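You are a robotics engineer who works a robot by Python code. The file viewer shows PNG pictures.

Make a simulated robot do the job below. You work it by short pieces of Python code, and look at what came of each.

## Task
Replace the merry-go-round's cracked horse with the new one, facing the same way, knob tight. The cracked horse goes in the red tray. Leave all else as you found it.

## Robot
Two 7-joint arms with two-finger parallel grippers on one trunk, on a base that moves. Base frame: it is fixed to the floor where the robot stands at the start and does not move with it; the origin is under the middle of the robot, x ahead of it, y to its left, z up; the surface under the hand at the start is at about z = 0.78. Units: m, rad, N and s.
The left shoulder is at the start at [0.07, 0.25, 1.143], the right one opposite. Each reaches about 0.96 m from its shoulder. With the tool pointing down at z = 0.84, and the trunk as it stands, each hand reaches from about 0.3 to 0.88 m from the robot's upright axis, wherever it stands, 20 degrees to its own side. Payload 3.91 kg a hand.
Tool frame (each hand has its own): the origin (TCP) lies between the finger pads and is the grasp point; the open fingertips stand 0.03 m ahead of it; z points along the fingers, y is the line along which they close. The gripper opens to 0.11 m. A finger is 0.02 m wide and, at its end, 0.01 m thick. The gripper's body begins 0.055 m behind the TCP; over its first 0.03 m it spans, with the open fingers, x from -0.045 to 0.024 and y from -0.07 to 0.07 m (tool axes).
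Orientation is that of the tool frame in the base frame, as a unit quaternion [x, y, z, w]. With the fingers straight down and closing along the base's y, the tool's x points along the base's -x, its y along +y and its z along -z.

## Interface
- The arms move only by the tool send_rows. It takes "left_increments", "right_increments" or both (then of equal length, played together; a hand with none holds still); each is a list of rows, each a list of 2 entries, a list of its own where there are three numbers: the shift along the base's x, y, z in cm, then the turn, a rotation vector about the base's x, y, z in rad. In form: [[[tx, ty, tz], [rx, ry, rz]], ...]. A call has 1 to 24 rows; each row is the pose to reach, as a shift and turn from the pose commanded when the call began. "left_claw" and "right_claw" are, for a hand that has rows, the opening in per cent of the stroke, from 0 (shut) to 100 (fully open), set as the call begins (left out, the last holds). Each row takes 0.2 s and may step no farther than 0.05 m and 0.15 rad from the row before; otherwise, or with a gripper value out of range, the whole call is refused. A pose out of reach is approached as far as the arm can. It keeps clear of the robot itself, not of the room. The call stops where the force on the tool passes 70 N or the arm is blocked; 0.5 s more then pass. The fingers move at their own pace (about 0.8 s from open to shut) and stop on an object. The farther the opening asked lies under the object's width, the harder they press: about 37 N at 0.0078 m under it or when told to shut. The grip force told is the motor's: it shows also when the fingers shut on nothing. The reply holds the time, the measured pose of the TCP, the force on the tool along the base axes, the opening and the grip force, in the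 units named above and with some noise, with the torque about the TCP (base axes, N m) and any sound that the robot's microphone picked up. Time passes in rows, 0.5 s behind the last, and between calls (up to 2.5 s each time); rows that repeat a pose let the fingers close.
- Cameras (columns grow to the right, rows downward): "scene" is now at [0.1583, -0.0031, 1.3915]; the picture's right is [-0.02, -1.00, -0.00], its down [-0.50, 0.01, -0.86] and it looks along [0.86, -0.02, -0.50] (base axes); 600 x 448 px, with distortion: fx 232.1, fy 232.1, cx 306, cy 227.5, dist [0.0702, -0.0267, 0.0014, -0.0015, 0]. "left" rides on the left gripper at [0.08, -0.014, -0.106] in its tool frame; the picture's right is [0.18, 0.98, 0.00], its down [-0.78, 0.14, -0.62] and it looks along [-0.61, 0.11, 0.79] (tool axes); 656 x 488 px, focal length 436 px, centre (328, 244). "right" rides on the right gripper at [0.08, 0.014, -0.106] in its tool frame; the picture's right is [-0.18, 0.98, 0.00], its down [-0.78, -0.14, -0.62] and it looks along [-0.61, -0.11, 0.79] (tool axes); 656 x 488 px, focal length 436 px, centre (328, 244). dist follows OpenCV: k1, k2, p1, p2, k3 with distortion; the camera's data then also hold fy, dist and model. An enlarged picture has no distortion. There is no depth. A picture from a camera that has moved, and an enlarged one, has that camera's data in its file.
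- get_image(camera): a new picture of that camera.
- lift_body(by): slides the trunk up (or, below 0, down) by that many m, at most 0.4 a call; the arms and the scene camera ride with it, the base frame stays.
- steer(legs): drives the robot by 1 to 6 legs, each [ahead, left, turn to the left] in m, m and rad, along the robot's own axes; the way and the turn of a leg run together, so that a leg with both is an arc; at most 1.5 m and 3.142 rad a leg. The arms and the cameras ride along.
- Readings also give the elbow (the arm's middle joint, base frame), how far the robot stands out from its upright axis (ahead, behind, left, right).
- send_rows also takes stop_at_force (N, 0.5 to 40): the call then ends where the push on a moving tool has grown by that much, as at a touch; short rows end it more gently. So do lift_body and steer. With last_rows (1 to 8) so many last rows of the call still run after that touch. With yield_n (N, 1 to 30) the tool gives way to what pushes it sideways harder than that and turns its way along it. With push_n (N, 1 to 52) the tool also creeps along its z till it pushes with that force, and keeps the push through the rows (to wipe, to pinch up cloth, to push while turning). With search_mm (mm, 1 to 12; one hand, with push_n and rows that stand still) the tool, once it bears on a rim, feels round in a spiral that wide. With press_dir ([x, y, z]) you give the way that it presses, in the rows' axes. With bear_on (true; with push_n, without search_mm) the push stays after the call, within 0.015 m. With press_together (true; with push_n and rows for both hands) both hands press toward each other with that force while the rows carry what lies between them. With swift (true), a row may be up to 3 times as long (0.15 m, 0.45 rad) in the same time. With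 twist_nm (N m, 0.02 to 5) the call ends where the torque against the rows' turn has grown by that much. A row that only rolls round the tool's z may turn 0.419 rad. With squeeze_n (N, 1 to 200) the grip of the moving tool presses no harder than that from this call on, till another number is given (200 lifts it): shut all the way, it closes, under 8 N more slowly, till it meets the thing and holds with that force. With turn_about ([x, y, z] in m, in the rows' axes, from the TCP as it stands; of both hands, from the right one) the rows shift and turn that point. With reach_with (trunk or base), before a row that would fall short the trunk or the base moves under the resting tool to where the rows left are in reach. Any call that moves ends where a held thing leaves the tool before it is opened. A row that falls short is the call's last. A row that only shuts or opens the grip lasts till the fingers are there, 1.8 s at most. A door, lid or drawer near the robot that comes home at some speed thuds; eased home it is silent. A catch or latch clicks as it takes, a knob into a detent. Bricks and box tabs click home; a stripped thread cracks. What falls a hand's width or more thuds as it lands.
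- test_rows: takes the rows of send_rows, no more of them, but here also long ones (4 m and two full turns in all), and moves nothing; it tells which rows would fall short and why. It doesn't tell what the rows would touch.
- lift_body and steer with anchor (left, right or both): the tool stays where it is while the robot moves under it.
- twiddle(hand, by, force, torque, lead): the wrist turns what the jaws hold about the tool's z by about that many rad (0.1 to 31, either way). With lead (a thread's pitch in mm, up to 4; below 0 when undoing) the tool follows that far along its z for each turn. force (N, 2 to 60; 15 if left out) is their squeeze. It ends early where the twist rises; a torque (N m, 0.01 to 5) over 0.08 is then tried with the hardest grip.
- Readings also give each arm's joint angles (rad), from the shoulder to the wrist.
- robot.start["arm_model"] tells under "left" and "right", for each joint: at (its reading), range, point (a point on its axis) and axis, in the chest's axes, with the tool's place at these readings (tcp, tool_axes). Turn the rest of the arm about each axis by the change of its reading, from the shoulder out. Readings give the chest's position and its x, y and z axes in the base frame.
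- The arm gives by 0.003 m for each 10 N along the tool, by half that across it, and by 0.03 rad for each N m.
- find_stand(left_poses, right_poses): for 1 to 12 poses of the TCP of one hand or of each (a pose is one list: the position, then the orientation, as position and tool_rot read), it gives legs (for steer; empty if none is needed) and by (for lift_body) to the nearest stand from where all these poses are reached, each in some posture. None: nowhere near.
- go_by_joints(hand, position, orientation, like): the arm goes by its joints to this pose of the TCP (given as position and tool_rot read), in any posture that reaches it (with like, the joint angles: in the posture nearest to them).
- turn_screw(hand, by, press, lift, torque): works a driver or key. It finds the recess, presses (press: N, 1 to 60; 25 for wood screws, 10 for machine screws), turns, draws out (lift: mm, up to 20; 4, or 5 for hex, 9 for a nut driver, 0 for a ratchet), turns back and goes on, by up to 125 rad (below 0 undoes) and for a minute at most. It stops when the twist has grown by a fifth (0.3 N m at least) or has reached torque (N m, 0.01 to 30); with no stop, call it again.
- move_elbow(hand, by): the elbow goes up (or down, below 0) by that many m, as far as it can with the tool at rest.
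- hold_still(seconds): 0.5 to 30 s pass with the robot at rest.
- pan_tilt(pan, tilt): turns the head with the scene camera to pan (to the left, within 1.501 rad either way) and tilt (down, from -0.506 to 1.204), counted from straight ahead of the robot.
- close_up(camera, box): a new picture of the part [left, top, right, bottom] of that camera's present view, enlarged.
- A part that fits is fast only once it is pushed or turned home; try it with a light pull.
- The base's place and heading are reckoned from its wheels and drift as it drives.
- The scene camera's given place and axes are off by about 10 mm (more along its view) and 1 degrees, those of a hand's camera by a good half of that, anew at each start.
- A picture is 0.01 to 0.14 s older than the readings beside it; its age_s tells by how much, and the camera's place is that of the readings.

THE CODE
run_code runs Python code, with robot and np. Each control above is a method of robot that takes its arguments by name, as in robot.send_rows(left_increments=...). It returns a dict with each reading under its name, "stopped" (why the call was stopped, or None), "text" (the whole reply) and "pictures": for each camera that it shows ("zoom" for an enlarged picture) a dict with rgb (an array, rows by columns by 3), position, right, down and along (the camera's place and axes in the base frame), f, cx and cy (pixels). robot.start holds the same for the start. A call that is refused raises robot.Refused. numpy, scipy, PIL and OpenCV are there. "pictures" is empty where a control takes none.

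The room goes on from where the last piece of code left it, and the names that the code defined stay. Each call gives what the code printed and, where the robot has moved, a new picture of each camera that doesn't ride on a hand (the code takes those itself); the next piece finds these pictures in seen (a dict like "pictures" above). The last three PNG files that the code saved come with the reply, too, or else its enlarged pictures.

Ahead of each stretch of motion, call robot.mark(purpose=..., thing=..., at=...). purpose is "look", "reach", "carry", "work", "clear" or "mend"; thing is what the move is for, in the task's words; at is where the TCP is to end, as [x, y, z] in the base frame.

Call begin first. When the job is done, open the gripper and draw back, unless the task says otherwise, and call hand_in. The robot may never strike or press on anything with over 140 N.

Request:
begin()

```text
The code runs in /workdir/runs/start0.
time: 0.0
left_position: [0.4905, 0.1005, 1.0039]
left_tool_rot: [0.0, 1.0, 0.0, -0.001]
left_force: [-1.0, 0.5, 1.2]
left_torque: [0.01, 0.01, 0.02]
left_finger_gap: 0.1103
left_gripper_force: 0.0
left_joint angles: [1.25, 0.51, -1.047, 2.018, 1.456, -2.012, 1.408]
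left_elbow: [0.4128, 0.4287, 1.0397]
right_position: [0.4037, -0.2958, 1.0026]
right_tool_rot: [-0.001, 1.0, 0.0, -0.001]
right_force: [0.8, 0.0, -0.2]
right_torque: [0.02, 0.0, -0.01]
right_finger_gap: 0.1098
right_gripper_force: 0.0
right_joint angles: [0.955, 1.068, -0.682, 2.344, -1.552, 2.002, -1.99]
right_elbow: [0.2452, -0.595, 1.0354]
trunk travel left (down, up): [-0.578, 0.362]
robot x, y, heading: [-0.0007, 0.0001, -0.004]
stands out: [0.536, 0.29, 0.509, 0.678]
chest position: [0.0045, -0.0015, 1.1434]
chest axes: [[1.0, 0.0, -0.0035], [0.0, 1.0, 0.0008], [0.0035, -0.0008, 1.0]]
head pan, tilt: [-0.019, 0.524]
at 0 s; pictures: scene
```

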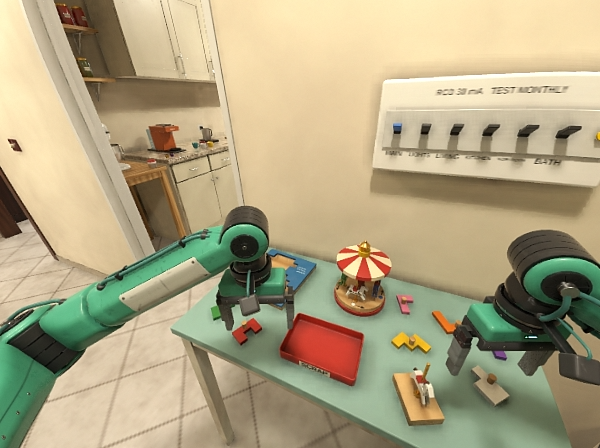

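```python
from PIL import Image
import pprint
print(robot.start.keys())
def sv(r,name,k=None):
    p=r['pictures']; k=k or list(p.keys())[0]
    Image.fromarray(np.asarray(p[k]['rgb']).astype(np.uint8)).save(name)
    return p[k]
z1=sv(robot.close_up(camera='scene',box=[315,230,415,325]),'z1.png')
z2=sv(robot.close_up(camera='scene',box=[370,340,520,440]),'z2.png')
z3=sv(robot.close_up(camera='scene',box=[170,220,560,448]),'z3.png')
print({k:v for k,v in z1.items() if k!='rgb'}, z1['rgb'].shape)
pprint.pprint(robot.start['arm_model'])
print({k:v for k,v in robot.start['pictures']['scene'].items() if k!='rgb'})
```

```text
dict_keys(['stopped', 'text', 'time', 'left_position', 'left_tool_rot', 'left_force', 'left_torque', 'left_finger_gap', 'left_gripper_force', 'left_joint angles', 'left_elbow', 'right_position', 'right_tool_rot', 'right_force', 'right_torque', 'right_finger_gap', 'right_gripper_force', 'right_joint angles', 'right_elbow', 'trunk travel left (down, up)', 'robot x, y, heading', 'stands out', 'chest position', 'chest axes', 'head pan, tilt', 'pictures', 'arm_model'])
{'position': array([ 0.1583, -0.0031,  1.3915]), 'right': array([-1.890e-02, -9.998e-01, -7.000e-04]), 'down': array([-0.5036,  0.0102, -0.8639]), 'along': array([ 0.8637, -0.016 , -0.5037]), 'f': 1105.5, 'cx': 22.0, 'cy': -11.6, 'age_s': 0.035} (447, 600, 3)
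{'left': {'at': [1.25018,
                 0.50876,
                 -1.04685,
                 2.01673,
                 1.45648,
                 -2.01184,
                 1.40778],
          'axis': [[0.0, -1.0, 0.0008],
                   [0.3118, 0.0007, 0.9501],
                   [-0.8298, -0.4869, 0.2727],
                   [-0.0384, -0.4377, -0.8983],
                   [-0.1443, 0.892, -0.4284],
                   [-0.9867, -0.1624, -0.0057],
                   [-0.0059, 0.0007, 1.0]],
          'point': [[0.066, 0.1753, 0.0004],
                    [0.066, 0.2509, 0.0004],
                    [0.1656, 0.3093, -0.0324],
                    [0.4091, 0.4305, -0.1018],
                    [0.446, 0.3272, -0.0531],
                    [0.4823, 0.1028, 0.0547],
                    [0.4826, 0.1027, -0.0003]],
          'range': [[-1.15192, 2.96706],
                    [-0.40143, 2.56563],
                    [-2.56563, 2.56563],
                    [0.03491, 2.51327],
                    [-2.86234, 2.86234],
                    [-2.00713, 2.00713],
                    [-3.00197, 3.00197]],
          'slides': [False, False, False, False, False, False, False],
          'tcp': [0.4834, 0.1026, -0.1353],
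          'tool_axes': [[-1.0, -0.0001, -0.0059],
                        [-0.0001, 1.0, -0.0007],
                        [0.0059, -0.0007, -1.0]]},
 'right': {'at': [0.9547, 1.06814, -0.6826, 2.3445, -1.55107, 2.00242, -1.9902],
           'axis': [[0.0, -1.0, 0.0008],
                    [-0.575, -0.0006, -0.8182],
                    [0.3941, -0.8765, -0.2763],
                    [-0.1937, -0.3731, 0.9073],
                    [0.3673, 0.83, 0.4197],
                    [-0.9133, 0.4071, -0.0059],
                    [0.006, -0.001, -1.0]],
           'point': [[0.066, -0.1735, 0.0007],
                     [0.066, -0.2491, 0.0008],
                     [0.1133, -0.3543, -0.0324],
                     [0.2417, -0.5936, -0.1034],
                     [0.3033, -0.5037, -0.0532],
                     [0.3958, -0.2948, 0.0524],
                     [0.3961, -0.2949, -0.0026]],
           'range': [[-1.15192, 2.96706],
                     [-0.40143, 2.56563],
                     [-2.56563, 2.56563],
                     [0.03491, 2.51327],
                     [-2.86234, 2.86234],
                     [-2.00713, 2.00713],
                     [-3.00197, 3.00197]],
           'slides': [False, False, False, False, False, False, False],
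           'tcp': [0.3969, -0.295, -0.1376],
           'tool_axes': [[-1.0, -0.0001, -0.006],
                         [-0.0001, 1.0, -0.001],
                         [0.006, -0.001, -1.0]]}}
{'position': array([ 0.1583, -0.0031,  1.3915]), 'right': array([-1.890e-02, -9.998e-01, -7.000e-04]), 'down': array([-0.5036,  0.0102, -0.8639]), 'along': array([ 0.8637, -0.016 , -0.5037]), 'f': 232.1, 'cx': 306.0, 'cy': 227.5, 'fy': 232.1, 'dist': array([ 0.0702, -0.0267,  0.0014, -0.0015,  0.    ]), 'model': 'radial', 'age_s': 0.035}
at 0 s; pictures: z1.png, z2.png, z3.png
```

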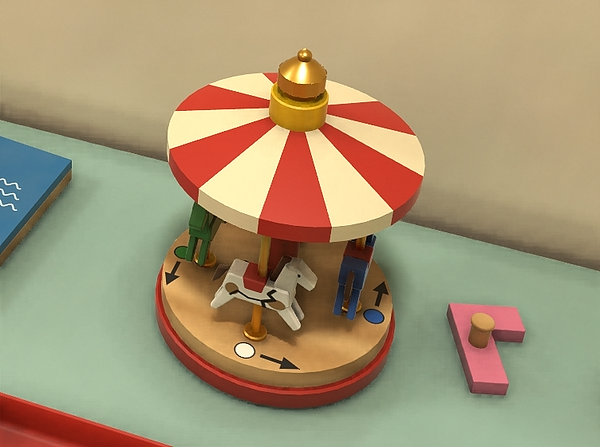

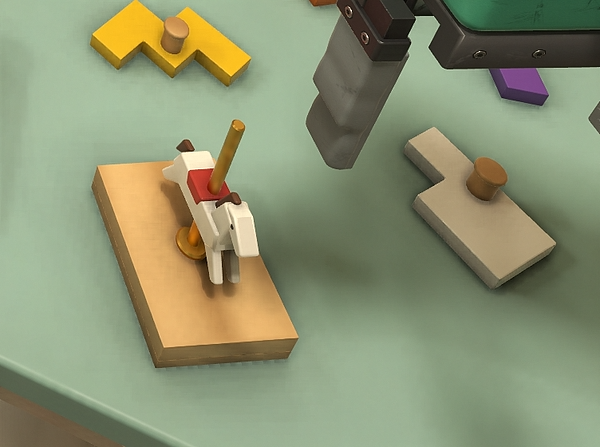

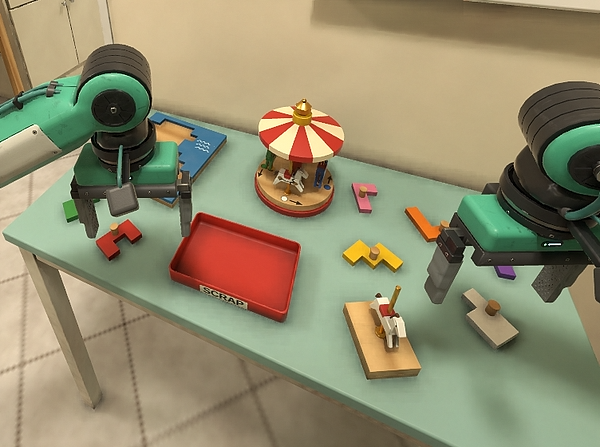

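```python
pl=sv(robot.get_image(camera='left'),'l.png')
pr=sv(robot.get_image(camera='right'),'r.png')
zk=sv(robot.close_up(camera='scene',box=[342,236,390,272]),'z1.png')
for p in (pl,pr,zk): print({k:v for k,v in p.items() if k!='rgb'})
```

```text
{'position': array([0.4108, 0.0875, 1.1105]), 'right': array([-1.786e-01,  9.839e-01,  4.000e-04]), 'down': array([0.7769, 0.1407, 0.6137]), 'along': array([ 0.6037,  0.11  , -0.7895]), 'f': 436.2, 'cx': 328.0, 'cy': 244.0, 'age_s': 0.046}
{'position': array([ 0.3231, -0.2824,  1.1089]), 'right': array([ 1.762e-01,  9.844e-01, -5.000e-04]), 'down': array([ 0.7767, -0.1387,  0.6144]), 'along': array([ 0.6047, -0.1086, -0.7891]), 'f': 436.2, 'cx': 328.0, 'cy': 244.0, 'age_s': 0.029}
{'position': array([ 0.1583, -0.0031,  1.3915]), 'right': array([-1.890e-02, -9.998e-01, -7.000e-04]), 'down': array([-0.5036,  0.0102, -0.8639]), 'along': array([ 0.8637, -0.016 , -0.5037]), 'f': 2886.4, 'cx': -441.6, 'cy': -104.5, 'age_s': 0.035}
at 0 s; pictures: l.png, r.png, z1.png
```

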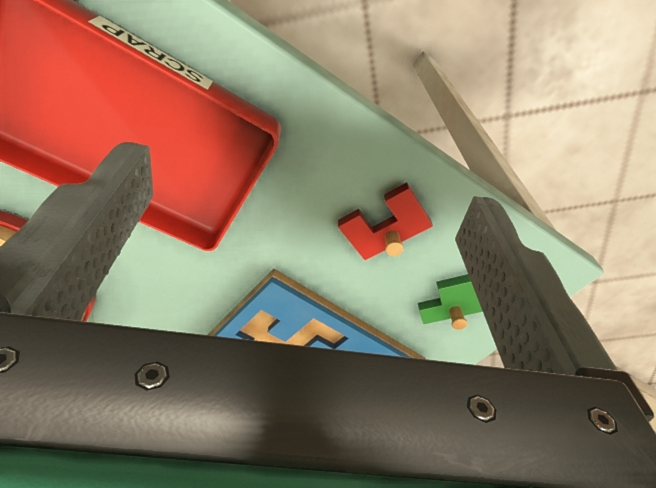

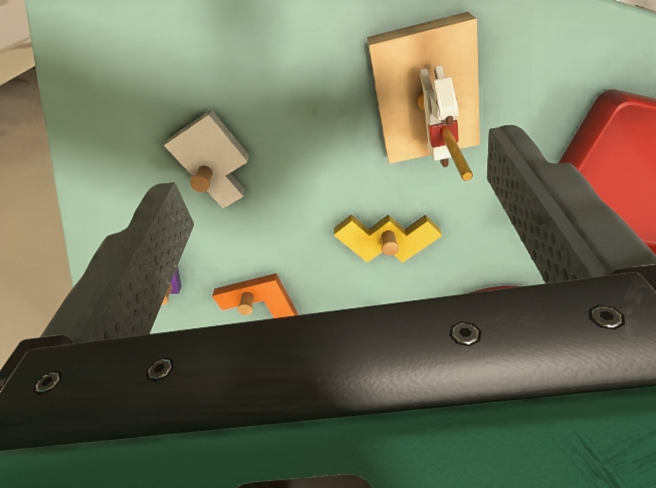

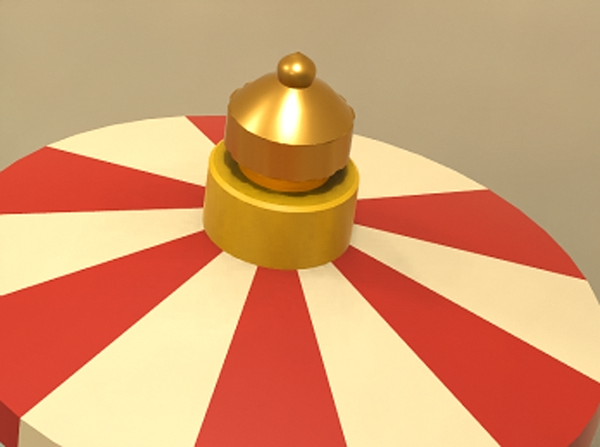

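```python
from scipy.spatial.transform import Rotation as Rot
import cv2
np.set_printoptions(precision=4,suppress=True)
def ray(p,u,v):
    x=(u-p['cx'])/p['f']; y=(v-p['cy'])/p.get('fy',p['f'])
    if p.get('dist') is not None:
        q=cv2.undistortPoints(np.array([[[x,y]]],float),np.eye(3),np.array(p['dist'],float))[0,0]; x,y=q
    d=np.array(p['along'])+x*np.array(p['right'])+y*np.array(p['down'])
    return np.array(p['position'],float), d/np.linalg.norm(d)
def onz(p,u,v,z):
    o,d=ray(p,u,v); return o+d*(z-o[2])/d[2]
def proj(p,X):
    d=np.array(X)-p['position']; w=d@p['along']
    return np.stack([p['cx']+p['f']*(d@p['right'])/w, p['cy']+p['f']*(d@p['down'])/w],-1)
def tri(*obs):
    A=np.zeros((3,3));b=np.zeros(3);rs=[]
    for p,u,v in obs:
        o,d=ray(p,u,v);M=np.eye(3)-np.outer(d,d);A+=M;b+=M@o;rs.append((o,M))
    X=np.linalg.solve(A,b); return X,[np.linalg.norm(M@(X-o)) for o,M in rs]
print('pole top',tri((z2,238,124),(pr,467,177)))
print('yellow peg',tri((z2,177,25),(pr,390,247)))
print('grey peg',tri((z2,490,169),(pr,200,184)))
print('board corners',tri((z2,298,338),(pr,367,42)),tri((z2,163,348),(pr,477,18)),tri((z2,98,166),(pr,479,147)))
print('yellow corner',tri((z2,117,71),(pr,426,215)))
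za=sv(robot.close_up(camera='scene',box=[330,272,390,320]),'z1.png')
zb=sv(robot.close_up(camera='scene',box=[395,358,455,412]),'z2.png')
zc=sv(robot.close_up(camera='right',box=[350,40,530,195]),'z3.png')
```

```text
pole top (array([ 0.4198, -0.2402,  0.9425]), [np.float64(0.004520280202037105), np.float64(0.004520280202037001)])
yellow peg (array([ 0.5224, -0.2727,  0.8613]), [np.float64(0.0008632504902491296), np.float64(0.0008632504902489231)])
grey peg (array([ 0.4145, -0.3653,  0.9148]), [np.float64(0.006896797553413626), np.float64(0.006896797553413587)])
board corners (array([ 0.3801, -0.2737,  0.8376]), [np.float64(0.008913283695858658), np.float64(0.008913283695858882)]) (array([ 0.3801, -0.2097,  0.8308]), [np.float64(0.008918812578823173), np.float64(0.008918812578823229)]) (array([ 0.4599, -0.2063,  0.8381]), [np.float64(0.006536202174629071), np.float64(0.006536202174629179)])
yellow corner (array([ 0.5186, -0.241 ,  0.828 ]), [np.float64(0.004095530938774413), np.float64(0.0040955309387742615)])
at 0 s; pictures: z1.png, z2.png, z3.png
```

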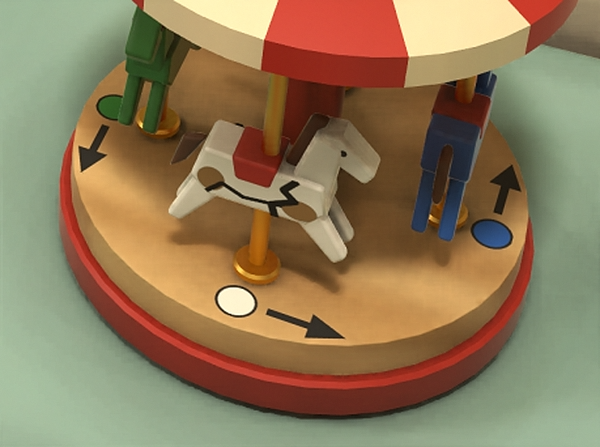

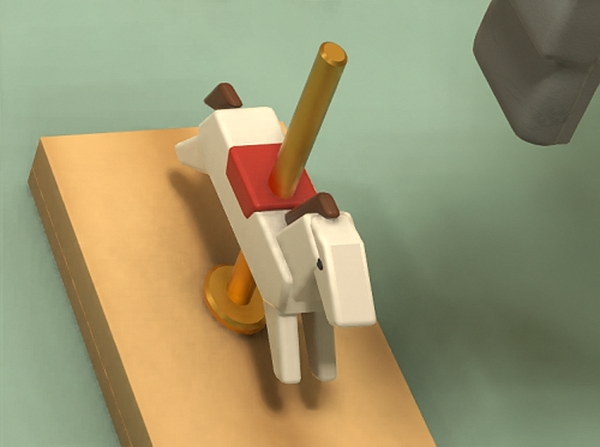

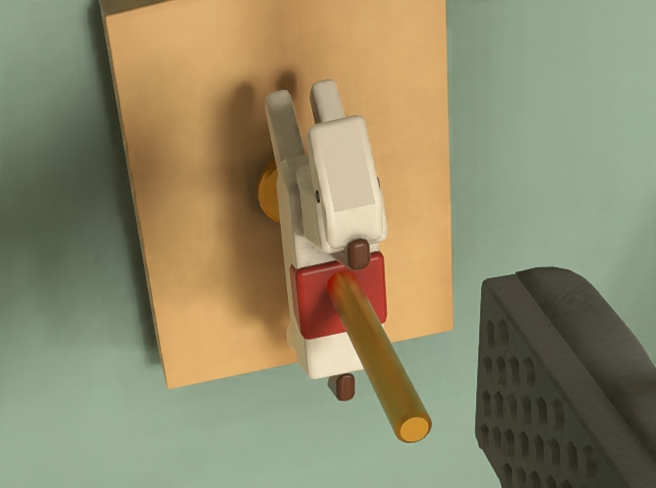

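```python
for nm,a,b in [('near -y',(z2,298,338),(pr,367,42)),('near +y',(z2,163,348),(pr,477,18)),('far +y',(z2,98,166),(pr,479,147)),('yel',(z2,117,71),(pr,426,215))]:
    print(nm,onz(*a,0.79),onz(*b,0.79))
print(onz(za,320,417,0.78),onz(za,60,200,0.79),onz(za,534,260,0.79))
s1=sv(robot.close_up(camera='scene',box=[165,270,305,375]),'z1.png')
l1=sv(robot.close_up(camera='left',box=[310,140,620,370]),'z2.png')
s2=sv(robot.close_up(camera='scene',box=[425,295,565,400]),'z3.png')
```

```text
near -y [ 0.3892 -0.2982  0.79  ] [ 0.4006 -0.2694  0.79  ]
near +y [ 0.3862 -0.2257  0.79  ] [ 0.3987 -0.1962  0.79  ]
far +y [ 0.478  -0.2228  0.79  ] [ 0.4929 -0.1918  0.79  ]
yel [ 0.5378 -0.2555  0.79  ] [ 0.5508 -0.2356  0.79  ]
[ 0.6488 -0.1881  0.78  ] [ 0.7383 -0.1111  0.79  ] [ 0.7063 -0.2767  0.79  ]
at 0 s; pictures: z1.png, z2.png, z3.png
```

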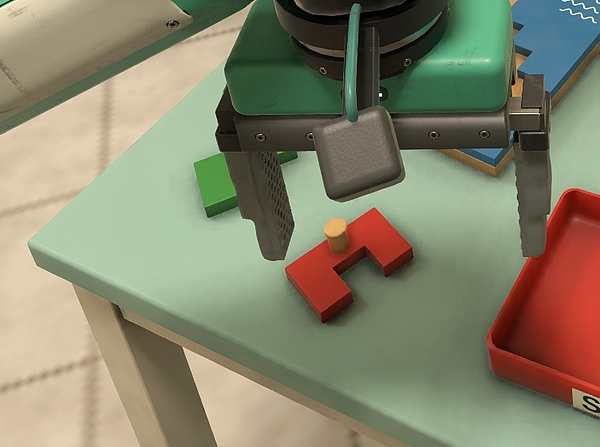

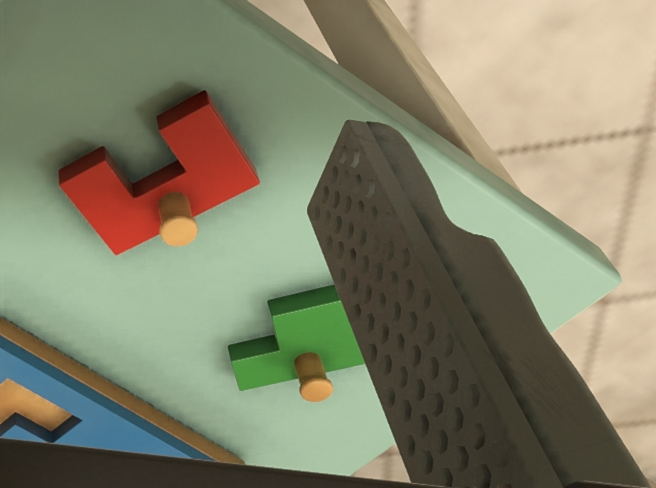

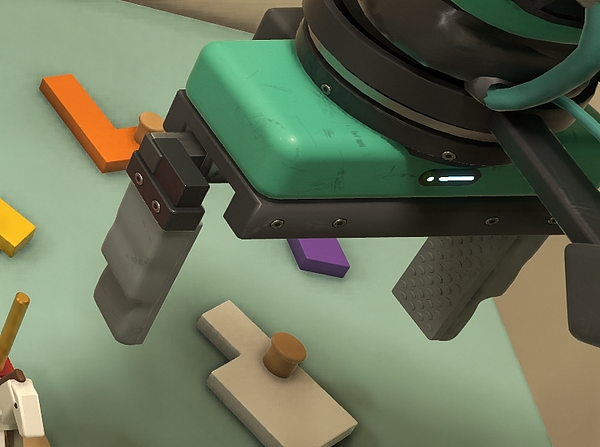

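```python
st=robot.start
def T(r,h): return np.array(r[h+'_position'],float), Rot.from_quat(r[h+'_tool_rot'])
def draw(p,pts,name,lines=None,col=(0,0,255)):
    im=np.ascontiguousarray(np.asarray(p['rgb']).astype(np.uint8)).copy()
    for X in pts:
        u,v=proj(p,X); cv2.circle(im,(int(round(u*16)),int(round(v*16))),28,col,-1,cv2.LINE_AA,4)
    for L in (lines or []):
        uv=proj(p,np.array(L)); cv2.polylines(im,[np.round(uv*16).astype(np.int32)],False,col,1,cv2.LINE_AA,4)
    Image.fromarray(im).save(name)
def tips(r,h):
    P,R=T(r,h); g=r[h+'_finger_gap']/2
    return [P+R.apply([x,s*(g+t),0.03]) for s in(1,-1) for x in(.01,-.01) for t in (0,.01)]
draw(s1,tips(st,'left'),'z1.png'); draw(s2,tips(st,'right'),'z2.png'); draw(pr,tips(st,'right'),'z3.png')
print(proj(s1,np.array(tips(st,'left'))),proj(s2,np.array(tips(st,'right'))),proj(pl,np.array(tips(st,'left'))))
```

```text
[[258.7164 236.4636]
 [237.7769 236.8133]
 [269.7275 201.9599]
 [249.5113 202.2867]
 [488.767  232.6214]
 [509.5415 232.2745]
 [491.8627 198.3699]
 [511.9252 198.0456]] [[ 70.0511 305.6259]
 [ 45.875  306.1493]
 [ 46.4103 258.7204]
 [ 23.1855 259.2038]
 [334.1622 299.9088]
 [358.0944 299.3907]
 [300.1798 253.4383]
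 [323.1795 252.9595]] [[479.2332 188.2109]
 [505.2663 192.471 ]
 [459.2367 232.1251]
 [483.5512 235.7998]
 [165.925  136.9397]
 [134.912  131.8646]
 [168.492  188.1851]
 [139.9    183.864 ]]
at 0 s; pictures: z1.png, z2.png, z3.png
```

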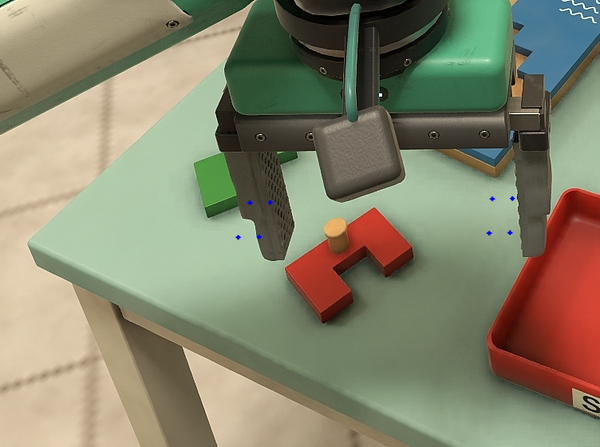

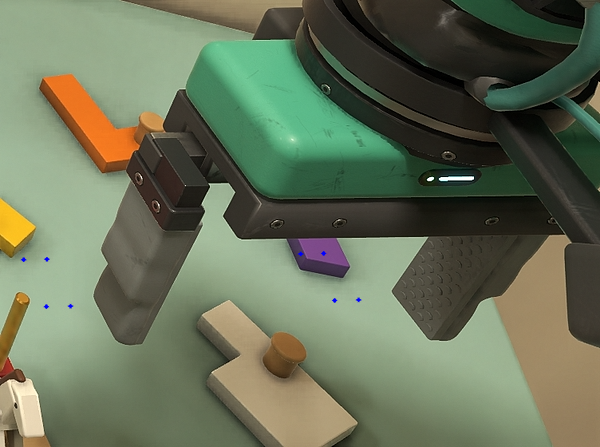

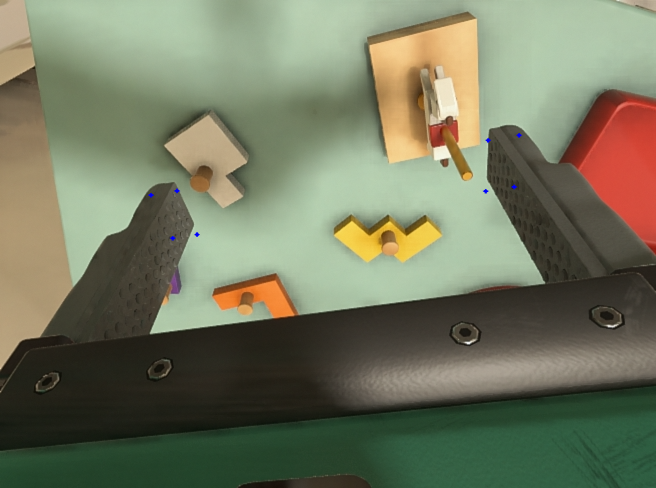

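```python
from scipy.optimize import least_squares
# camera correction: 6 numbers in camera axes (shift, rotvec)
def corr(p,c):
    M=np.stack([p['right'],p['down'],p['along']],1).astype(float)
    U,_,Vt=np.linalg.svd(M); M=U@Vt
    M2=M@Rot.from_rotvec(c[3:6]).as_matrix()
    q=dict(p); q['position']=np.array(p['position'])+M@c[:3]; q['right'],q['down'],q['along']=M2.T
    return q
def tp(r,h,x,s,t):
    P,R=T(r,h); g=r[h+'_finger_gap']/2; return P+R.apply([x,s*(g+t),0.03])
known=[('scene',s1,tp(st,'left',.01,1,0),284,259),('scene',s1,tp(st,'left',-.01,1,0),294,225),('scene',s1,tp(st,'left',.01,-1,0),522,256),('scene',s1,tp(st,'left',.01,-1,.01),544,256),
('scene',s2,tp(st,'right',.01,1,0),141,343),('scene',s2,tp(st,'right',.01,-1,0),430,339),('scene',s2,tp(st,'right',-.01,-1,0),392,291),
('right',pr,tp(st,'right',.01,1,0),489,130),('right',pr,tp(st,'right',-.01,1,0),487,179),('right',pr,tp(st,'right',.01,-1,0),174,183),('right',pr,tp(st,'right',-.01,-1,0),193,224),
('left',pl,tp(st,'left',.01,1,0),474,197),('left',pl,tp(st,'left',-.01,1,0),456,239),('left',pl,tp(st,'left',.01,-1,0),150,147),('left',pl,tp(st,'left',-.01,-1,0),153,196)]
obs={'poletop':[('scene',zb,333,54),('right',zc,414,429)],
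'ypeg':[('scene',z2,177,26),('right',pr,390,248)],
'gpeg':[('scene',z2,490,169),('right',pr,200,184)],
'b1':[('scene',z2,298,338),('right',pr,367,43)],'b2':[('scene',z2,163,348),('right',pr,477,19)],'b3':[('scene',zb,41,138),('right',zc,453,330)],
'y1':[('scene',z2,116,57),('right',pr,441,234)],
'rpeg':[('scene',s1,335,227),('left',l1,179,230)],
'r1':[('scene',s1,285,268),('left',l1,259,182)],'r2':[('scene',s1,374,207),('left',l1,117,255)],'r3':[('scene',s1,412,248),('left',l1,59,183)],'r4':[('scene',s1,320,314),('left',l1,209,104)],
'tc':[('scene',s1,28,242),('left',l1,620,281)]}
del obs['y1']
cams=['scene','left','right']
def ba(obs,known,C0=None,verbose=True,extra=None):
    names=list(obs)
    C0=C0 or {c:np.zeros(6) for c in cams}
    X0=[tri(*[(corr(p,C0[c]),u,v) for c,p,u,v in obs[n]])[0] for n in names]
    def f(x):
        C={c:x[6*i:6*i+6] for i,c in enumerate(cams)}; X=x[18:].reshape(-1,3); r=[]
        for c,p,Xk,u,v in known:
            q=corr(p,C[c]); d=(Xk-q['position'])@q['along']; r+=list((proj(q,Xk)-[u,v])/p['f']*d/0.001)
        for n,Xn in zip(names,X):
            for c,p,u,v in obs[n]:
                q=corr(p,C[c]); d=(Xn-q['position'])@q['along']; s=np.hypot(1.2*d/p['f'],0.0004); r+=list((proj(q,Xn)-[u,v])/p['f']*d/s)
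        for c in cams:
            k=1 if c=='scene' else .6
            r+=list(C[c][:3]/(np.array([.008,.008,.012])*k))+list(C[c][3:]/(0.015*k))
        if extra: r+=extra(dict(zip(names,X)))
        return np.array(r)
    s=least_squares(f,np.r_[np.concatenate([C0[c] for c in cams]),np.ravel(X0)],loss='soft_l1',f_scale=2)
    C={c:s.x[6*i:6*i+6] for i,c in enumerate(cams)}; X=dict(zip(names,s.x[18:].reshape(-1,3)))
    if verbose:
        print(C, 'cost',s.cost)
        for n in names: print(n,X[n],[np.round(proj(corr(p,C[c]),X[n])-[u,v],1).tolist() for c,p,u,v in obs[n]])
        print([np.round(proj(corr(p,C[c]),Xk)-[u,v],1).tolist() for c,p,Xk,u,v in known])
    return C,X
C,X=ba(obs,known)
```

```text
{'scene': array([-0.0068, -0.003 ,  0.0173,  0.003 , -0.0193,  0.0083]), 'left': array([ 0.0004, -0.0056,  0.0063, -0.0062,  0.014 , -0.0047]), 'right': array([ 0.0004,  0.0031,  0.0021,  0.    , -0.0002,  0.0004])} cost 19.685139070494323
poletop [ 0.4473 -0.2321  0.9119] [[0.0, -0.1], [-0.0, -0.1]]
ypeg [ 0.5702 -0.2715  0.8109] [[-0.1, 0.6], [-0.0, 0.8]]
gpeg [ 0.4767 -0.4103  0.8144] [[-0.0, -0.5], [-0.2, -0.7]]
b1 [ 0.4037 -0.2699  0.7987] [[0.3, 0.8], [0.6, 1.2]]
b2 [ 0.4001 -0.1995  0.8006] [[-0.2, -0.5], [-0.3, -0.7]]
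b3 [ 0.4885 -0.1951  0.802 ] [[-0.0, -0.5], [-0.1, -0.6]]
rpeg [0.6258 0.1894 0.8144] [[-1.1, -1.3], [-0.7, -1.1]]
r1 [0.6137 0.2239 0.7893] [[-1.0, -1.2], [-0.6, -1.0]]
r2 [-369769.885  -128299.8826  454305.0394] [[0.8, 1.0], [0.7, 1.4]]
r3 [0.6649 0.1511 0.7394] [[0.6, -0.6], [0.6, -0.4]]
r4 [0.5924 0.1985 0.7696] [[-1.0, -0.4], [-0.7, -0.4]]
tc [0.6392 0.4095 0.786 ] [[-0.0, -0.1], [0.0, -0.0]]
[[1.5, 2.8], [2.4, 0.4], [0.3, 1.8], [-0.2, 1.4], [4.4, 2.0], [-0.8, 0.8], [-2.3, -2.1], [0.0, -1.1], [-0.5, 2.3], [-0.4, -1.9], [1.0, 2.0], [3.7, 3.3], [0.5, 5.6], [0.3, -1.5], [0.6, 2.3]]
at 0 s; pictures: none, as the robot has not moved
```

```python
def extra(X):
    r=[(X[k][2]-X['r1'][2])/0.0005 for k in('r2','r3','r4')]+[(X['r1'][2]-0.79)/0.005,(X['tc'][2]-0.78)/0.004]
    r+=[(X[k][2]-X['b1'][2])/0.0005 for k in('b2','b3')]+[(X[k][2]-X['ypeg'][2])/0.0005 for k in('gpeg','rpeg')]
    return r
C,X=ba(obs,known,extra=extra)
Z1=corr(z1,C['scene']);ZA=corr(za,C['scene']);ZK=corr(zk,C['scene'])
def circfit(P):
    P=np.array(P)[:,:2];A=np.c_[2*P,np.ones(len(P))];s=np.linalg.lstsq(A,(P**2).sum(1),rcond=None)[0]
    r=np.sqrt(s[2]+s[0]**2+s[1]**2);return s[:2],r,np.std(np.linalg.norm(P-s[:2],axis=1))
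basebot=[(63,232),(100,312),(150,360),(230,402),(320,417),(420,398),(490,350),(520,300)]
print('base',circfit([onz(ZA,u,v,0.782) for u,v in basebot]))
deck=[(76,160),(90,100),(100,225),(150,280),(230,328),(340,346),(420,333),(490,287),(527,205),(505,135)]
for z in(0.80,0.805,0.81,0.815,.82):print('deck',z,circfit([onz(ZA,u,v,z) for u,v in deck]))
roof=[(168,149),(175,110),(210,84),(262,72),(379,101),(416,135),(423,176),(393,211),(331,227),(259,219),(199,190)]
for z in(0.89,0.9,0.91,0.92,.93):print('roof',z,circfit([onz(Z1,u,v,z) for u,v in roof]))
for z in (.96,.97,.98,.99,1.0):print('ball',z,onz(ZK,296,71,z))
```

```text
{'scene': array([-0.0054,  0.001 ,  0.016 ,  0.0103, -0.0215,  0.007 ]), 'left': array([ 0.0025, -0.0027,  0.0045,  0.0057,  0.0042,  0.0049]), 'right': array([ 0.0008,  0.0022,  0.0021, -0.0056, -0.0024,  0.0008])} cost 11.419776285634867
poletop [ 0.4476 -0.2323  0.9122] [[0.0, -0.3], [-0.0, -0.4]]
ypeg [ 0.5717 -0.2719  0.8111] [[0.0, 0.6], [0.1, 0.9]]
gpeg [ 0.4799 -0.4127  0.8112] [[-0.2, -0.1], [-0.3, -0.2]]
b1 [ 0.4042 -0.2696  0.8011] [[1.2, 0.5], [1.7, 1.1]]
b2 [ 0.4011 -0.1999  0.8011] [[0.1, -0.6], [-0.1, -0.7]]
b3 [ 0.4901 -0.1955  0.8013] [[-0.8, -0.2], [-0.9, -0.5]]
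rpeg [0.6281 0.1893 0.8112] [[0.1, 0.4], [0.0, 0.3]]
r1 [0.615  0.2236 0.7872] [[-0.1, 0.4], [-0.1, 0.3]]
r2 [0.6641 0.1735 0.7872] [[-0.6, -0.1], [-0.5, -0.1]]
r3 [0.6297 0.1405 0.7872] [[-0.2, -0.4], [-0.1, -0.3]]
r4 [0.5817 0.192  0.7872] [[0.2, -0.8], [0.3, -0.7]]
tc [0.6459 0.4146 0.7782] [[0.4, 0.0], [0.4, 0.1]]
[[0.3, 1.0], [1.4, -1.1], [-1.0, 0.5], [-1.5, 0.2], [3.7, 1.5], [-0.3, 1.0], [-1.9, -1.8], [0.0, -1.4], [-0.5, 2.0], [-0.7, -1.9], [0.9, 1.8], [0.2, -0.9], [-1.8, 1.7], [0.8, -1.9], [1.6, 1.5]]
base (array([ 0.7456, -0.1681]), np.float64(0.08103410341233229), np.float64(0.0007275881195065376))
deck 0.8 (array([ 0.759 , -0.1731]), np.float64(0.08036021564831655), np.float64(0.0009084109546828282))
deck 0.805 (array([ 0.7539, -0.1716]), np.float64(0.07967055360782659), np.float64(0.0009006148512557523))
deck 0.81 (array([ 0.7489, -0.1701]), np.float64(0.07898089156733341), np.float64(0.00089281874782873))
deck 0.815 (array([ 0.7438, -0.1686]), np.float64(0.07829122952683895), np.float64(0.0008850226444017117))
deck 0.82 (array([ 0.7388, -0.1671]), np.float64(0.07760156748634389), np.float64(0.0008772265409746467))
roof 0.89 (array([ 0.8069, -0.1866]), np.float64(0.08999708010376907), np.float64(0.00041018124294266503))
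roof 0.9 (array([ 0.794 , -0.1828]), np.float64(0.08817012055218454), np.float64(0.000401854477909709))
roof 0.91 (array([ 0.7811, -0.179 ]), np.float64(0.08634316100060538), np.float64(0.00039352771287678046))
roof 0.92 (array([ 0.7682, -0.1751]), np.float64(0.08451620144901963), np.float64(0.0003852009478438425))
roof 0.93 (array([ 0.7553, -0.1713]), np.float64(0.08268924189743516), np.float64(0.00037687418281089253))
ball 0.96 [ 0.8134 -0.1887  0.96  ]
ball 0.97 [ 0.7982 -0.1842  0.97  ]
ball 0.98 [ 0.783  -0.1797  0.98  ]
ball 0.99 [ 0.7678 -0.1752  0.99  ]
ball 1.0 [ 0.7526 -0.1707  1.    ]
at 0 s; pictures: none, as the robot has not moved
```

```python
AX=np.array([0.7455,-0.1685])
def circ(c,r,z): 
    a=np.linspace(0,2*np.pi,73); return np.c_[c[0]+r*np.cos(a),c[1]+r*np.sin(a),np.full(73,z)]
def fitring(p,pts,ax=None,r0=.02,z0=.97):
    ax=AX if ax is None else ax
    f=lambda x:[np.linalg.norm(onz(p,u,v,x[1])[:2]-ax)-x[0] for u,v in pts]
    s=least_squares(f,[r0,z0]); return s.x, np.abs(s.fun).max()
rings={'collar bottom':[(203,222),(215,245),(250,264),(290,268),(330,257),(353,230)],
'collar top':[(207,168),(218,191),(250,207),(290,211),(330,204),(357,180),(225,141)],
'knob bottom':[(225,142),(240,168),(285,180),(325,175),(349,155)],
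'knob top':[(227,108),(240,132),(285,143),(325,140),(354,118),(240,88),(338,93)]}
L=[]
for k,v in rings.items():
    x,e=fitring(ZK,v); print(k,x,e); L.append(circ(AX,*x))
draw(ZK,[[*AX,1.005]],'z1.png',L)
print('old socket',onz(ZA,257,262,0.816),'blue',onz(ZA,447,210,.816),'green',onz(ZA,158,120,.816))
print('arrow',onz(ZA,267,312,.8135),onz(ZA,344,337,.8135))
ZB=corr(zb,C['scene']);ZC=corr(zc,C['right'])
print('new socket',onz(ZB,240,297,.804))
print('ear',tri((ZB,327,201),(ZC,358,258)),'tail',tri((ZB,226,88),(ZC,345,390)))
print('saddle',tri((ZB,229,147),(ZC,385,320)),tri((ZB,252,209),(ZC,383,256)))
print('nose',tri((ZB,333,322),(ZC,362,117)),tri((ZB,375,320),(ZC,310,126)))
S0=corr(z3,C['scene'])
print('tray',[onz(S0,u,v,.805) for u,v in[(198,211),(302,243),(286,315),(167,269)]])
print('table',[onz(S0,u,v,.78) for u,v in[(3,232),(445,446),(480,193),(230,129),(598,365)]])
print('pink',onz(S0,364,197,.79),'yellow',onz(S0,373,257,.79),'orange',onz(S0,423,222,.79),'puzzle',onz(S0,226,135,.79))
```

```text
collar bottom [0.0179 0.96  ] 0.0010277753498938377
collar top [0.0175 0.9759] 0.0014627178112765205
knob bottom [0.0501 0.945 ] 0.009279879647098394
knob top [0.0147 0.9934] 0.0016665452779400635
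old socket [ 0.7    -0.1459  0.816 ] blue [ 0.7221 -0.2158  0.816 ] green [ 0.7683 -0.1226  0.816 ]
arrow [ 0.6807 -0.1458  0.8135] [ 0.6698 -0.1689  0.8135]
new socket [ 0.4476 -0.2335  0.804 ]
ear (array([ 0.4337, -0.2333,  0.8757]), [np.float64(0.0001386911606571834), np.float64(0.00013869116065724882)]) tail (array([ 0.4743, -0.231 ,  0.8508]), [np.float64(0.0005685902449935049), np.float64(0.0005685902449934983)])
saddle (array([ 0.4572, -0.2239,  0.8554]), [np.float64(0.0003267199100970957), np.float64(0.0003267199100971616)]) (array([ 0.4436, -0.2241,  0.8542]), [np.float64(0.0002488151228529384), np.float64(0.0002488151228531797)])
nose (array([ 0.4142, -0.2294,  0.8616]), [np.float64(0.00028013708757332215), np.float64(0.0002801370875731884)]) (array([ 0.4138, -0.2386,  0.863 ]), [np.float64(0.000375113217431408), np.float64(0.00037511321743153344)])
tray [array([0.665 , 0.0342, 0.805 ]), array([ 0.5915, -0.1518,  0.805 ]), array([ 0.4714, -0.1015,  0.805 ]), array([0.5465, 0.0829, 0.805 ])]
table [array([0.6432, 0.4117, 0.78  ]), array([ 0.3342, -0.268 ,  0.78  ]), array([ 0.7221, -0.5577,  0.78  ]), array([ 0.955 , -0.0429,  0.78  ]), array([ 0.4138, -0.5223,  0.78  ])]
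pink [ 0.7071 -0.3065  0.79  ] yellow [ 0.5729 -0.2729  0.79  ] orange [ 0.6438 -0.3957  0.79  ] puzzle [ 0.9173 -0.0307  0.79  ]
at 0 s; pictures: z1.png
```

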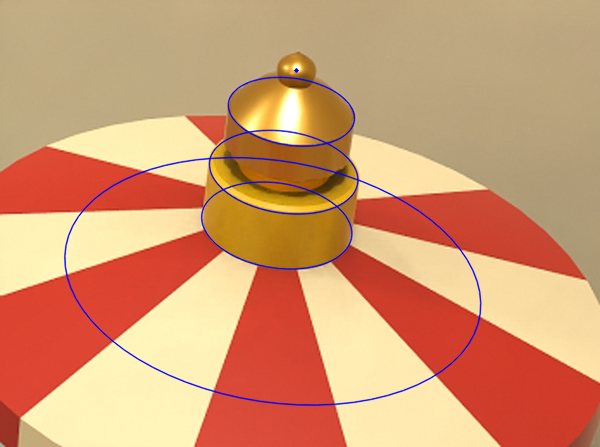

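```python
w1=sv(robot.close_up(camera='scene',box=[340,50,600,244]),'z1.png')
w2=sv(robot.close_up(camera='scene',box=[130,130,390,324]),'z2.png')
def qd(yaw): return (Rot.from_euler('z',yaw)*Rot.from_quat([0,1,0,0])).as_quat().tolist()
print(robot.find_stand(left_poses=[[*AX,0.99]+qd(-0.6),[*AX,1.08]+qd(-0.6)],right_poses=[[*AX,1.01]+qd(0),[*AX,1.05]+qd(0),[.70,-.146,.93]+qd(0),[.447,-.232,.92]+qd(0),[.56,-.03,.86]+qd(0)])['text'])
print(robot.test_rows(left_increments=[[[25.5,-26.9,0],[0,0,-0.6]]])['text'])
print(robot.test_rows(right_increments=[[[34.2,12.7,5],[0,0,0]],[[34.2,12.7,0.8],[0,0,0]]])['text'])
```

```text
legs: [[0.15, 0.0, 0.0], [0.0, 0.0, -0.262]]
by: 0.0
left hand would fall short: row 1 (row 1: joint 2 at its end (1 is at the shoulder); short by 0.027 m and 0.035 rad; no clear posture reaches the last pose from here; it does with the base 0.1 m ahead and 0.0 to the left; it does with the tool turned by [-0.297, -0.436, 0.0] rad about the base axes; with reach_with the robot looks for a place from which the rows are in reach)
every row is in reach
at 0 s; pictures: scene, z1.png, z2.png
```

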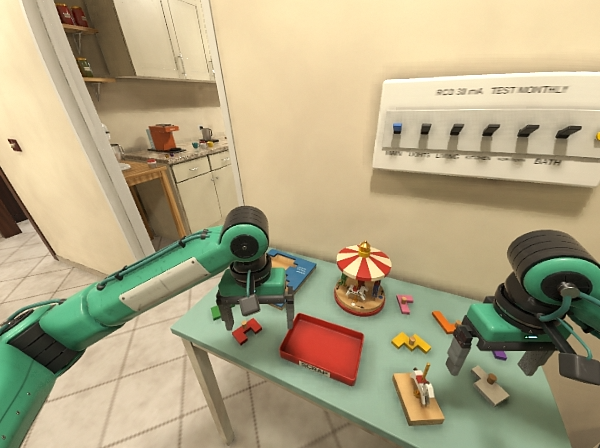

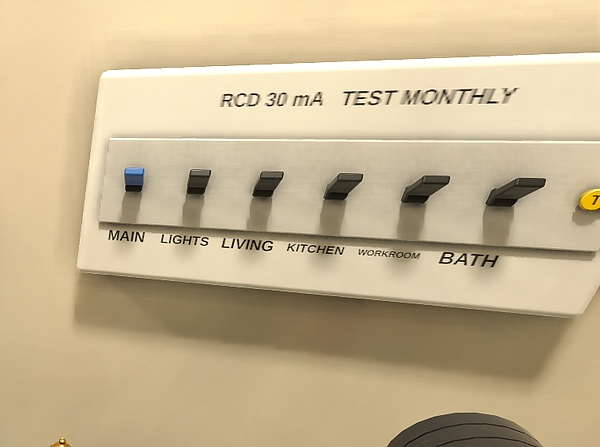

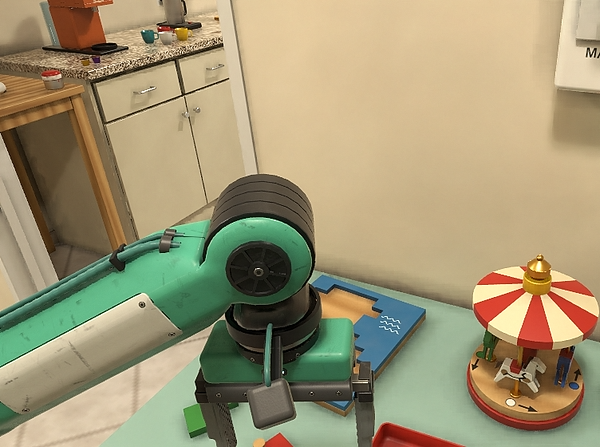

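```python
W1=corr(w1,C['scene'])
nrm=np.array([.9105,-.4135,0])
def onpl(p,u,v,n,d):
    o,r=ray(p,u,v); return o+r*(d-n@o)/(n@r)
for d in(0.80,0.84,0.88):
    print(d,[onpl(W1,u,v,nrm,d) for u,v in[(78,268),(102,72),(583,314),(134,175),(200,175)]])
AM=st['arm_model']
def fk(h,q):
    m=AM[h];R=np.eye(3);t=np.zeros(3);pts=[]
    for a,p,q0,qq in zip(m['axis'],m['point'],m['at'],q):
        a=np.array(a)/np.linalg.norm(a);p=np.array(p);pts.append(R@p+t)
        Rj=Rot.from_rotvec(a*(qq-q0)).as_matrix(); t=R@(p-Rj@p)+t; R=R@Rj
    return R@np.array(m['tcp'])+t, R@np.array(m['tool_axes']).T, np.array(pts)
def ik(h,P,Rm,q0,chest,w=0.003):
    cp,cR=chest; Pc=cR.T@(np.array(P)-cp); Rc=cR.T@Rm
    lo,hi=np.array(AM[h]['range']).T
    def f(q):
        p,R,_=fk(h,q); return np.r_[p-Pc,0.3*Rot.from_matrix(R@Rc.T).as_rotvec(),w*(q-q0)]
    s=least_squares(f,np.clip(q0,lo+1e-3,hi-1e-3),bounds=(lo,hi))
    return s.x,np.linalg.norm(s.fun[:6]),(cR@fk(h,s.x)[2][3]+cp)
def Rd(yaw): return Rot.from_quat(qd(yaw))
for (bx,by,bh,dz) in [(0.10,-0.02,-0.22,0.0),(0.10,-0.02,-0.22,0.12),(0.09,-0.10,0,0.12),(0.10,0.0,-0.3,0.15)]:
    ch=(np.array([bx,by,1.1434+dz]),Rot.from_euler('z',bh).as_matrix()); print('stand',bx,by,bh,dz)
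    for h,ps in(('left',[([*AX,.99],-0.8),([*AX,1.08],-0.8),([.68,.1,1.08],-0.8)]),('right',[([*AX,1.01],0),([.70,-.146,.93],1.1),([.56,-.03,.9],1.1),([.447,-.232,.92],0),([.70,-.146,.93],1.1)])):
        q=np.array(st[h+'_joint angles'])
        for P,yw in ps:
            q,e,el=ik(h,P,Rd(yw).as_matrix(),q,ch); print(h,np.round(P,2),np.round(q,2),round(e,4),np.round(el,2))
```

```text
0.8 [array([ 0.7985, -0.1764,  1.2089]), array([ 0.7986, -0.1762,  1.402 ]), array([ 0.6202, -0.5691,  1.21  ]), array([ 0.78  , -0.2172,  1.3098]), array([ 0.7544, -0.2736,  1.3117])]
0.84 [array([ 0.8374, -0.1875,  1.1981]), array([ 0.8375, -0.1872,  1.4032]), array([ 0.648 , -0.6045,  1.1993]), array([ 0.8177, -0.2308,  1.3053]), array([ 0.7906, -0.2907,  1.3073])]
0.88 [array([ 0.8763, -0.1985,  1.1873]), array([ 0.8764, -0.1983,  1.4044]), array([ 0.6759, -0.64  ,  1.1886]), array([ 0.8555, -0.2444,  1.3008]), array([ 0.8267, -0.3078,  1.3029])]
stand 0.1 -0.02 -0.22 0.0
left [ 0.75 -0.17  0.99] [ 1.41  0.15 -1.21  1.24  1.31 -1.83  0.45] 0.0001 [0.61 0.17 1.09]
left [ 0.75 -0.17  1.08] [ 1.54  0.12 -1.16  1.19  1.38 -1.94  0.44] 0.0 [0.62 0.15 1.14]
left [0.68 0.1  1.08] [ 1.43  0.8  -1.04  1.87  1.6  -2.01  0.47] 0.0 [0.56 0.41 1.11]
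right [ 0.75 -0.17  1.01] [ 1.38  0.14 -1.09  1.26 -1.91  1.92 -2.36] 0.0001 [ 0.48 -0.4   1.08]
right [ 0.7  -0.15  0.93] [ 1.66  0.26 -1.76  1.59 -1.57  1.4  -3.  ] 0.0552 [ 0.47 -0.44  1.18]
right [ 0.56 -0.03  0.9 ] [ 1.61  0.11 -1.76  1.78 -1.56  1.38 -2.8 ] 0.0 [ 0.49 -0.39  1.16]
right [ 0.45 -0.23  0.92] [ 1.67  0.71 -1.79  2.33 -1.62  1.41 -1.75] 0.0001 [ 0.36 -0.59  1.17]
right [ 0.7  -0.15  0.93] [ 1.66  0.26 -1.76  1.59 -1.57  1.39 -3.  ] 0.0552 [ 0.47 -0.44  1.18]
stand 0.1 -0.02 -0.22 0.12
left [ 0.75 -0.17  0.99] [ 1.27  0.16 -1.31  1.22  1.22 -1.66  0.42] 0.0001 [0.6  0.17 1.15]
left [ 0.75 -0.17  1.08] [ 1.38  0.16 -1.25  1.25  1.3  -1.79  0.45] 0.0 [0.61 0.17 1.2 ]
left [0.68 0.1  1.08] [ 1.25  0.85 -1.15  1.92  1.44 -1.81  0.43] 0.0 [0.54 0.43 1.19]
right [ 0.75 -0.17  1.01] [ 1.22  0.16 -1.16  1.25 -2.02  1.77 -2.39] 0.0001 [ 0.47 -0.4   1.14]
right [ 0.7  -0.15  0.93] [ 1.65  0.17 -2.08  1.53 -1.57  1.07 -3.  ] 0.0501 [ 0.49 -0.41  1.29]
right [ 0.56 -0.03  0.9 ] [ 1.6   0.01 -2.07  1.69 -1.6   1.08 -2.78] 0.0 [ 0.5  -0.35  1.27]
right [ 0.45 -0.23  0.92] [ 1.61  0.62 -2.11  2.24 -1.88  1.15 -1.68] 0.0001 [ 0.39 -0.56  1.27]
right [ 0.7  -0.15  0.93] [ 1.65  0.17 -2.08  1.53 -1.57  1.07 -3.  ] 0.0501 [ 0.49 -0.41  1.29]
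stand 0.09 -0.1 0 0.12
left [ 0.75 -0.17  0.99] [ 1.29  0.02 -1.34  1.11  1.23 -1.64  0.24] 0.0001 [0.54 0.14 1.16]
left [ 0.75 -0.17  1.08] [ 1.41  0.02 -1.28  1.14  1.3  -1.76  0.26] 0.0 [0.55 0.14 1.21]
left [0.68 0.1  1.08] [ 1.3   0.69 -1.19  1.74  1.4  -1.81  0.19] 0.0 [0.47 0.39 1.19]
right [ 0.75 -0.17  1.01] [ 1.17  0.3  -1.11  1.38 -2.02  1.8  -2.2 ] 0.0001 [ 0.52 -0.45  1.12]
right [ 0.7  -0.15  0.93] [ 1.57  0.31 -1.95  1.51 -1.58  1.19 -3.  ] 0.0154 [ 0.54 -0.45  1.26]
right [ 0.56 -0.03  0.9 ] [ 1.51  0.1  -1.96  1.68 -1.68  1.18 -2.63] 0.0 [ 0.55 -0.37  1.23]
right [ 0.45 -0.23  0.92] [ 1.44  0.68 -1.95  2.31 -1.97  1.31 -1.44] 0.0001 [ 0.47 -0.59  1.21]
right [ 0.7  -0.15  0.93] [ 1.57  0.31 -1.96  1.51 -1.57  1.18 -3.  ] 0.0154 [ 0.54 -0.45  1.26]
stand 0.1 0.0 -0.3 0.15
left [ 0.75 -0.17  0.99] [ 1.23  0.23 -1.31  1.24  1.2  -1.63  0.46] 0.0001 [0.61 0.18 1.17]
left [ 0.75 -0.17  1.08] [ 1.33  0.23 -1.25  1.29  1.28 -1.75  0.49] 0.0 [0.63 0.18 1.21]
left [0.68 0.1  1.08] [ 1.2   0.93 -1.17  1.97  1.41 -1.74  0.48] 0.0 [0.56 0.44 1.21]
right [ 0.75 -0.17  1.01] [ 1.2   0.08 -1.2   1.15 -2.04  1.71 -2.48] 0.0001 [ 0.45 -0.38  1.16]
right [ 0.7  -0.15  0.93] [ 1.65  0.06 -2.18  1.48 -1.57  0.96 -3.  ] 0.0626 [ 0.47 -0.38  1.32]
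right [ 0.56 -0.03  0.9 ] [ 1.6  -0.08 -2.16  1.62 -1.56  0.98 -2.86] 0.0 [ 0.48 -0.33  1.3 ]
right [ 0.45 -0.23  0.92] [ 1.63  0.52 -2.21  2.15 -1.89  1.04 -1.75] 0.0001 [ 0.37 -0.54  1.3 ]
right [ 0.7  -0.15  0.93] [ 1.66  0.06 -2.18  1.48 -1.57  0.96 -3.  ] 0.0626 [ 0.47 -0.38  1.32]
at 0 s; pictures: none, as the robot has not moved
```

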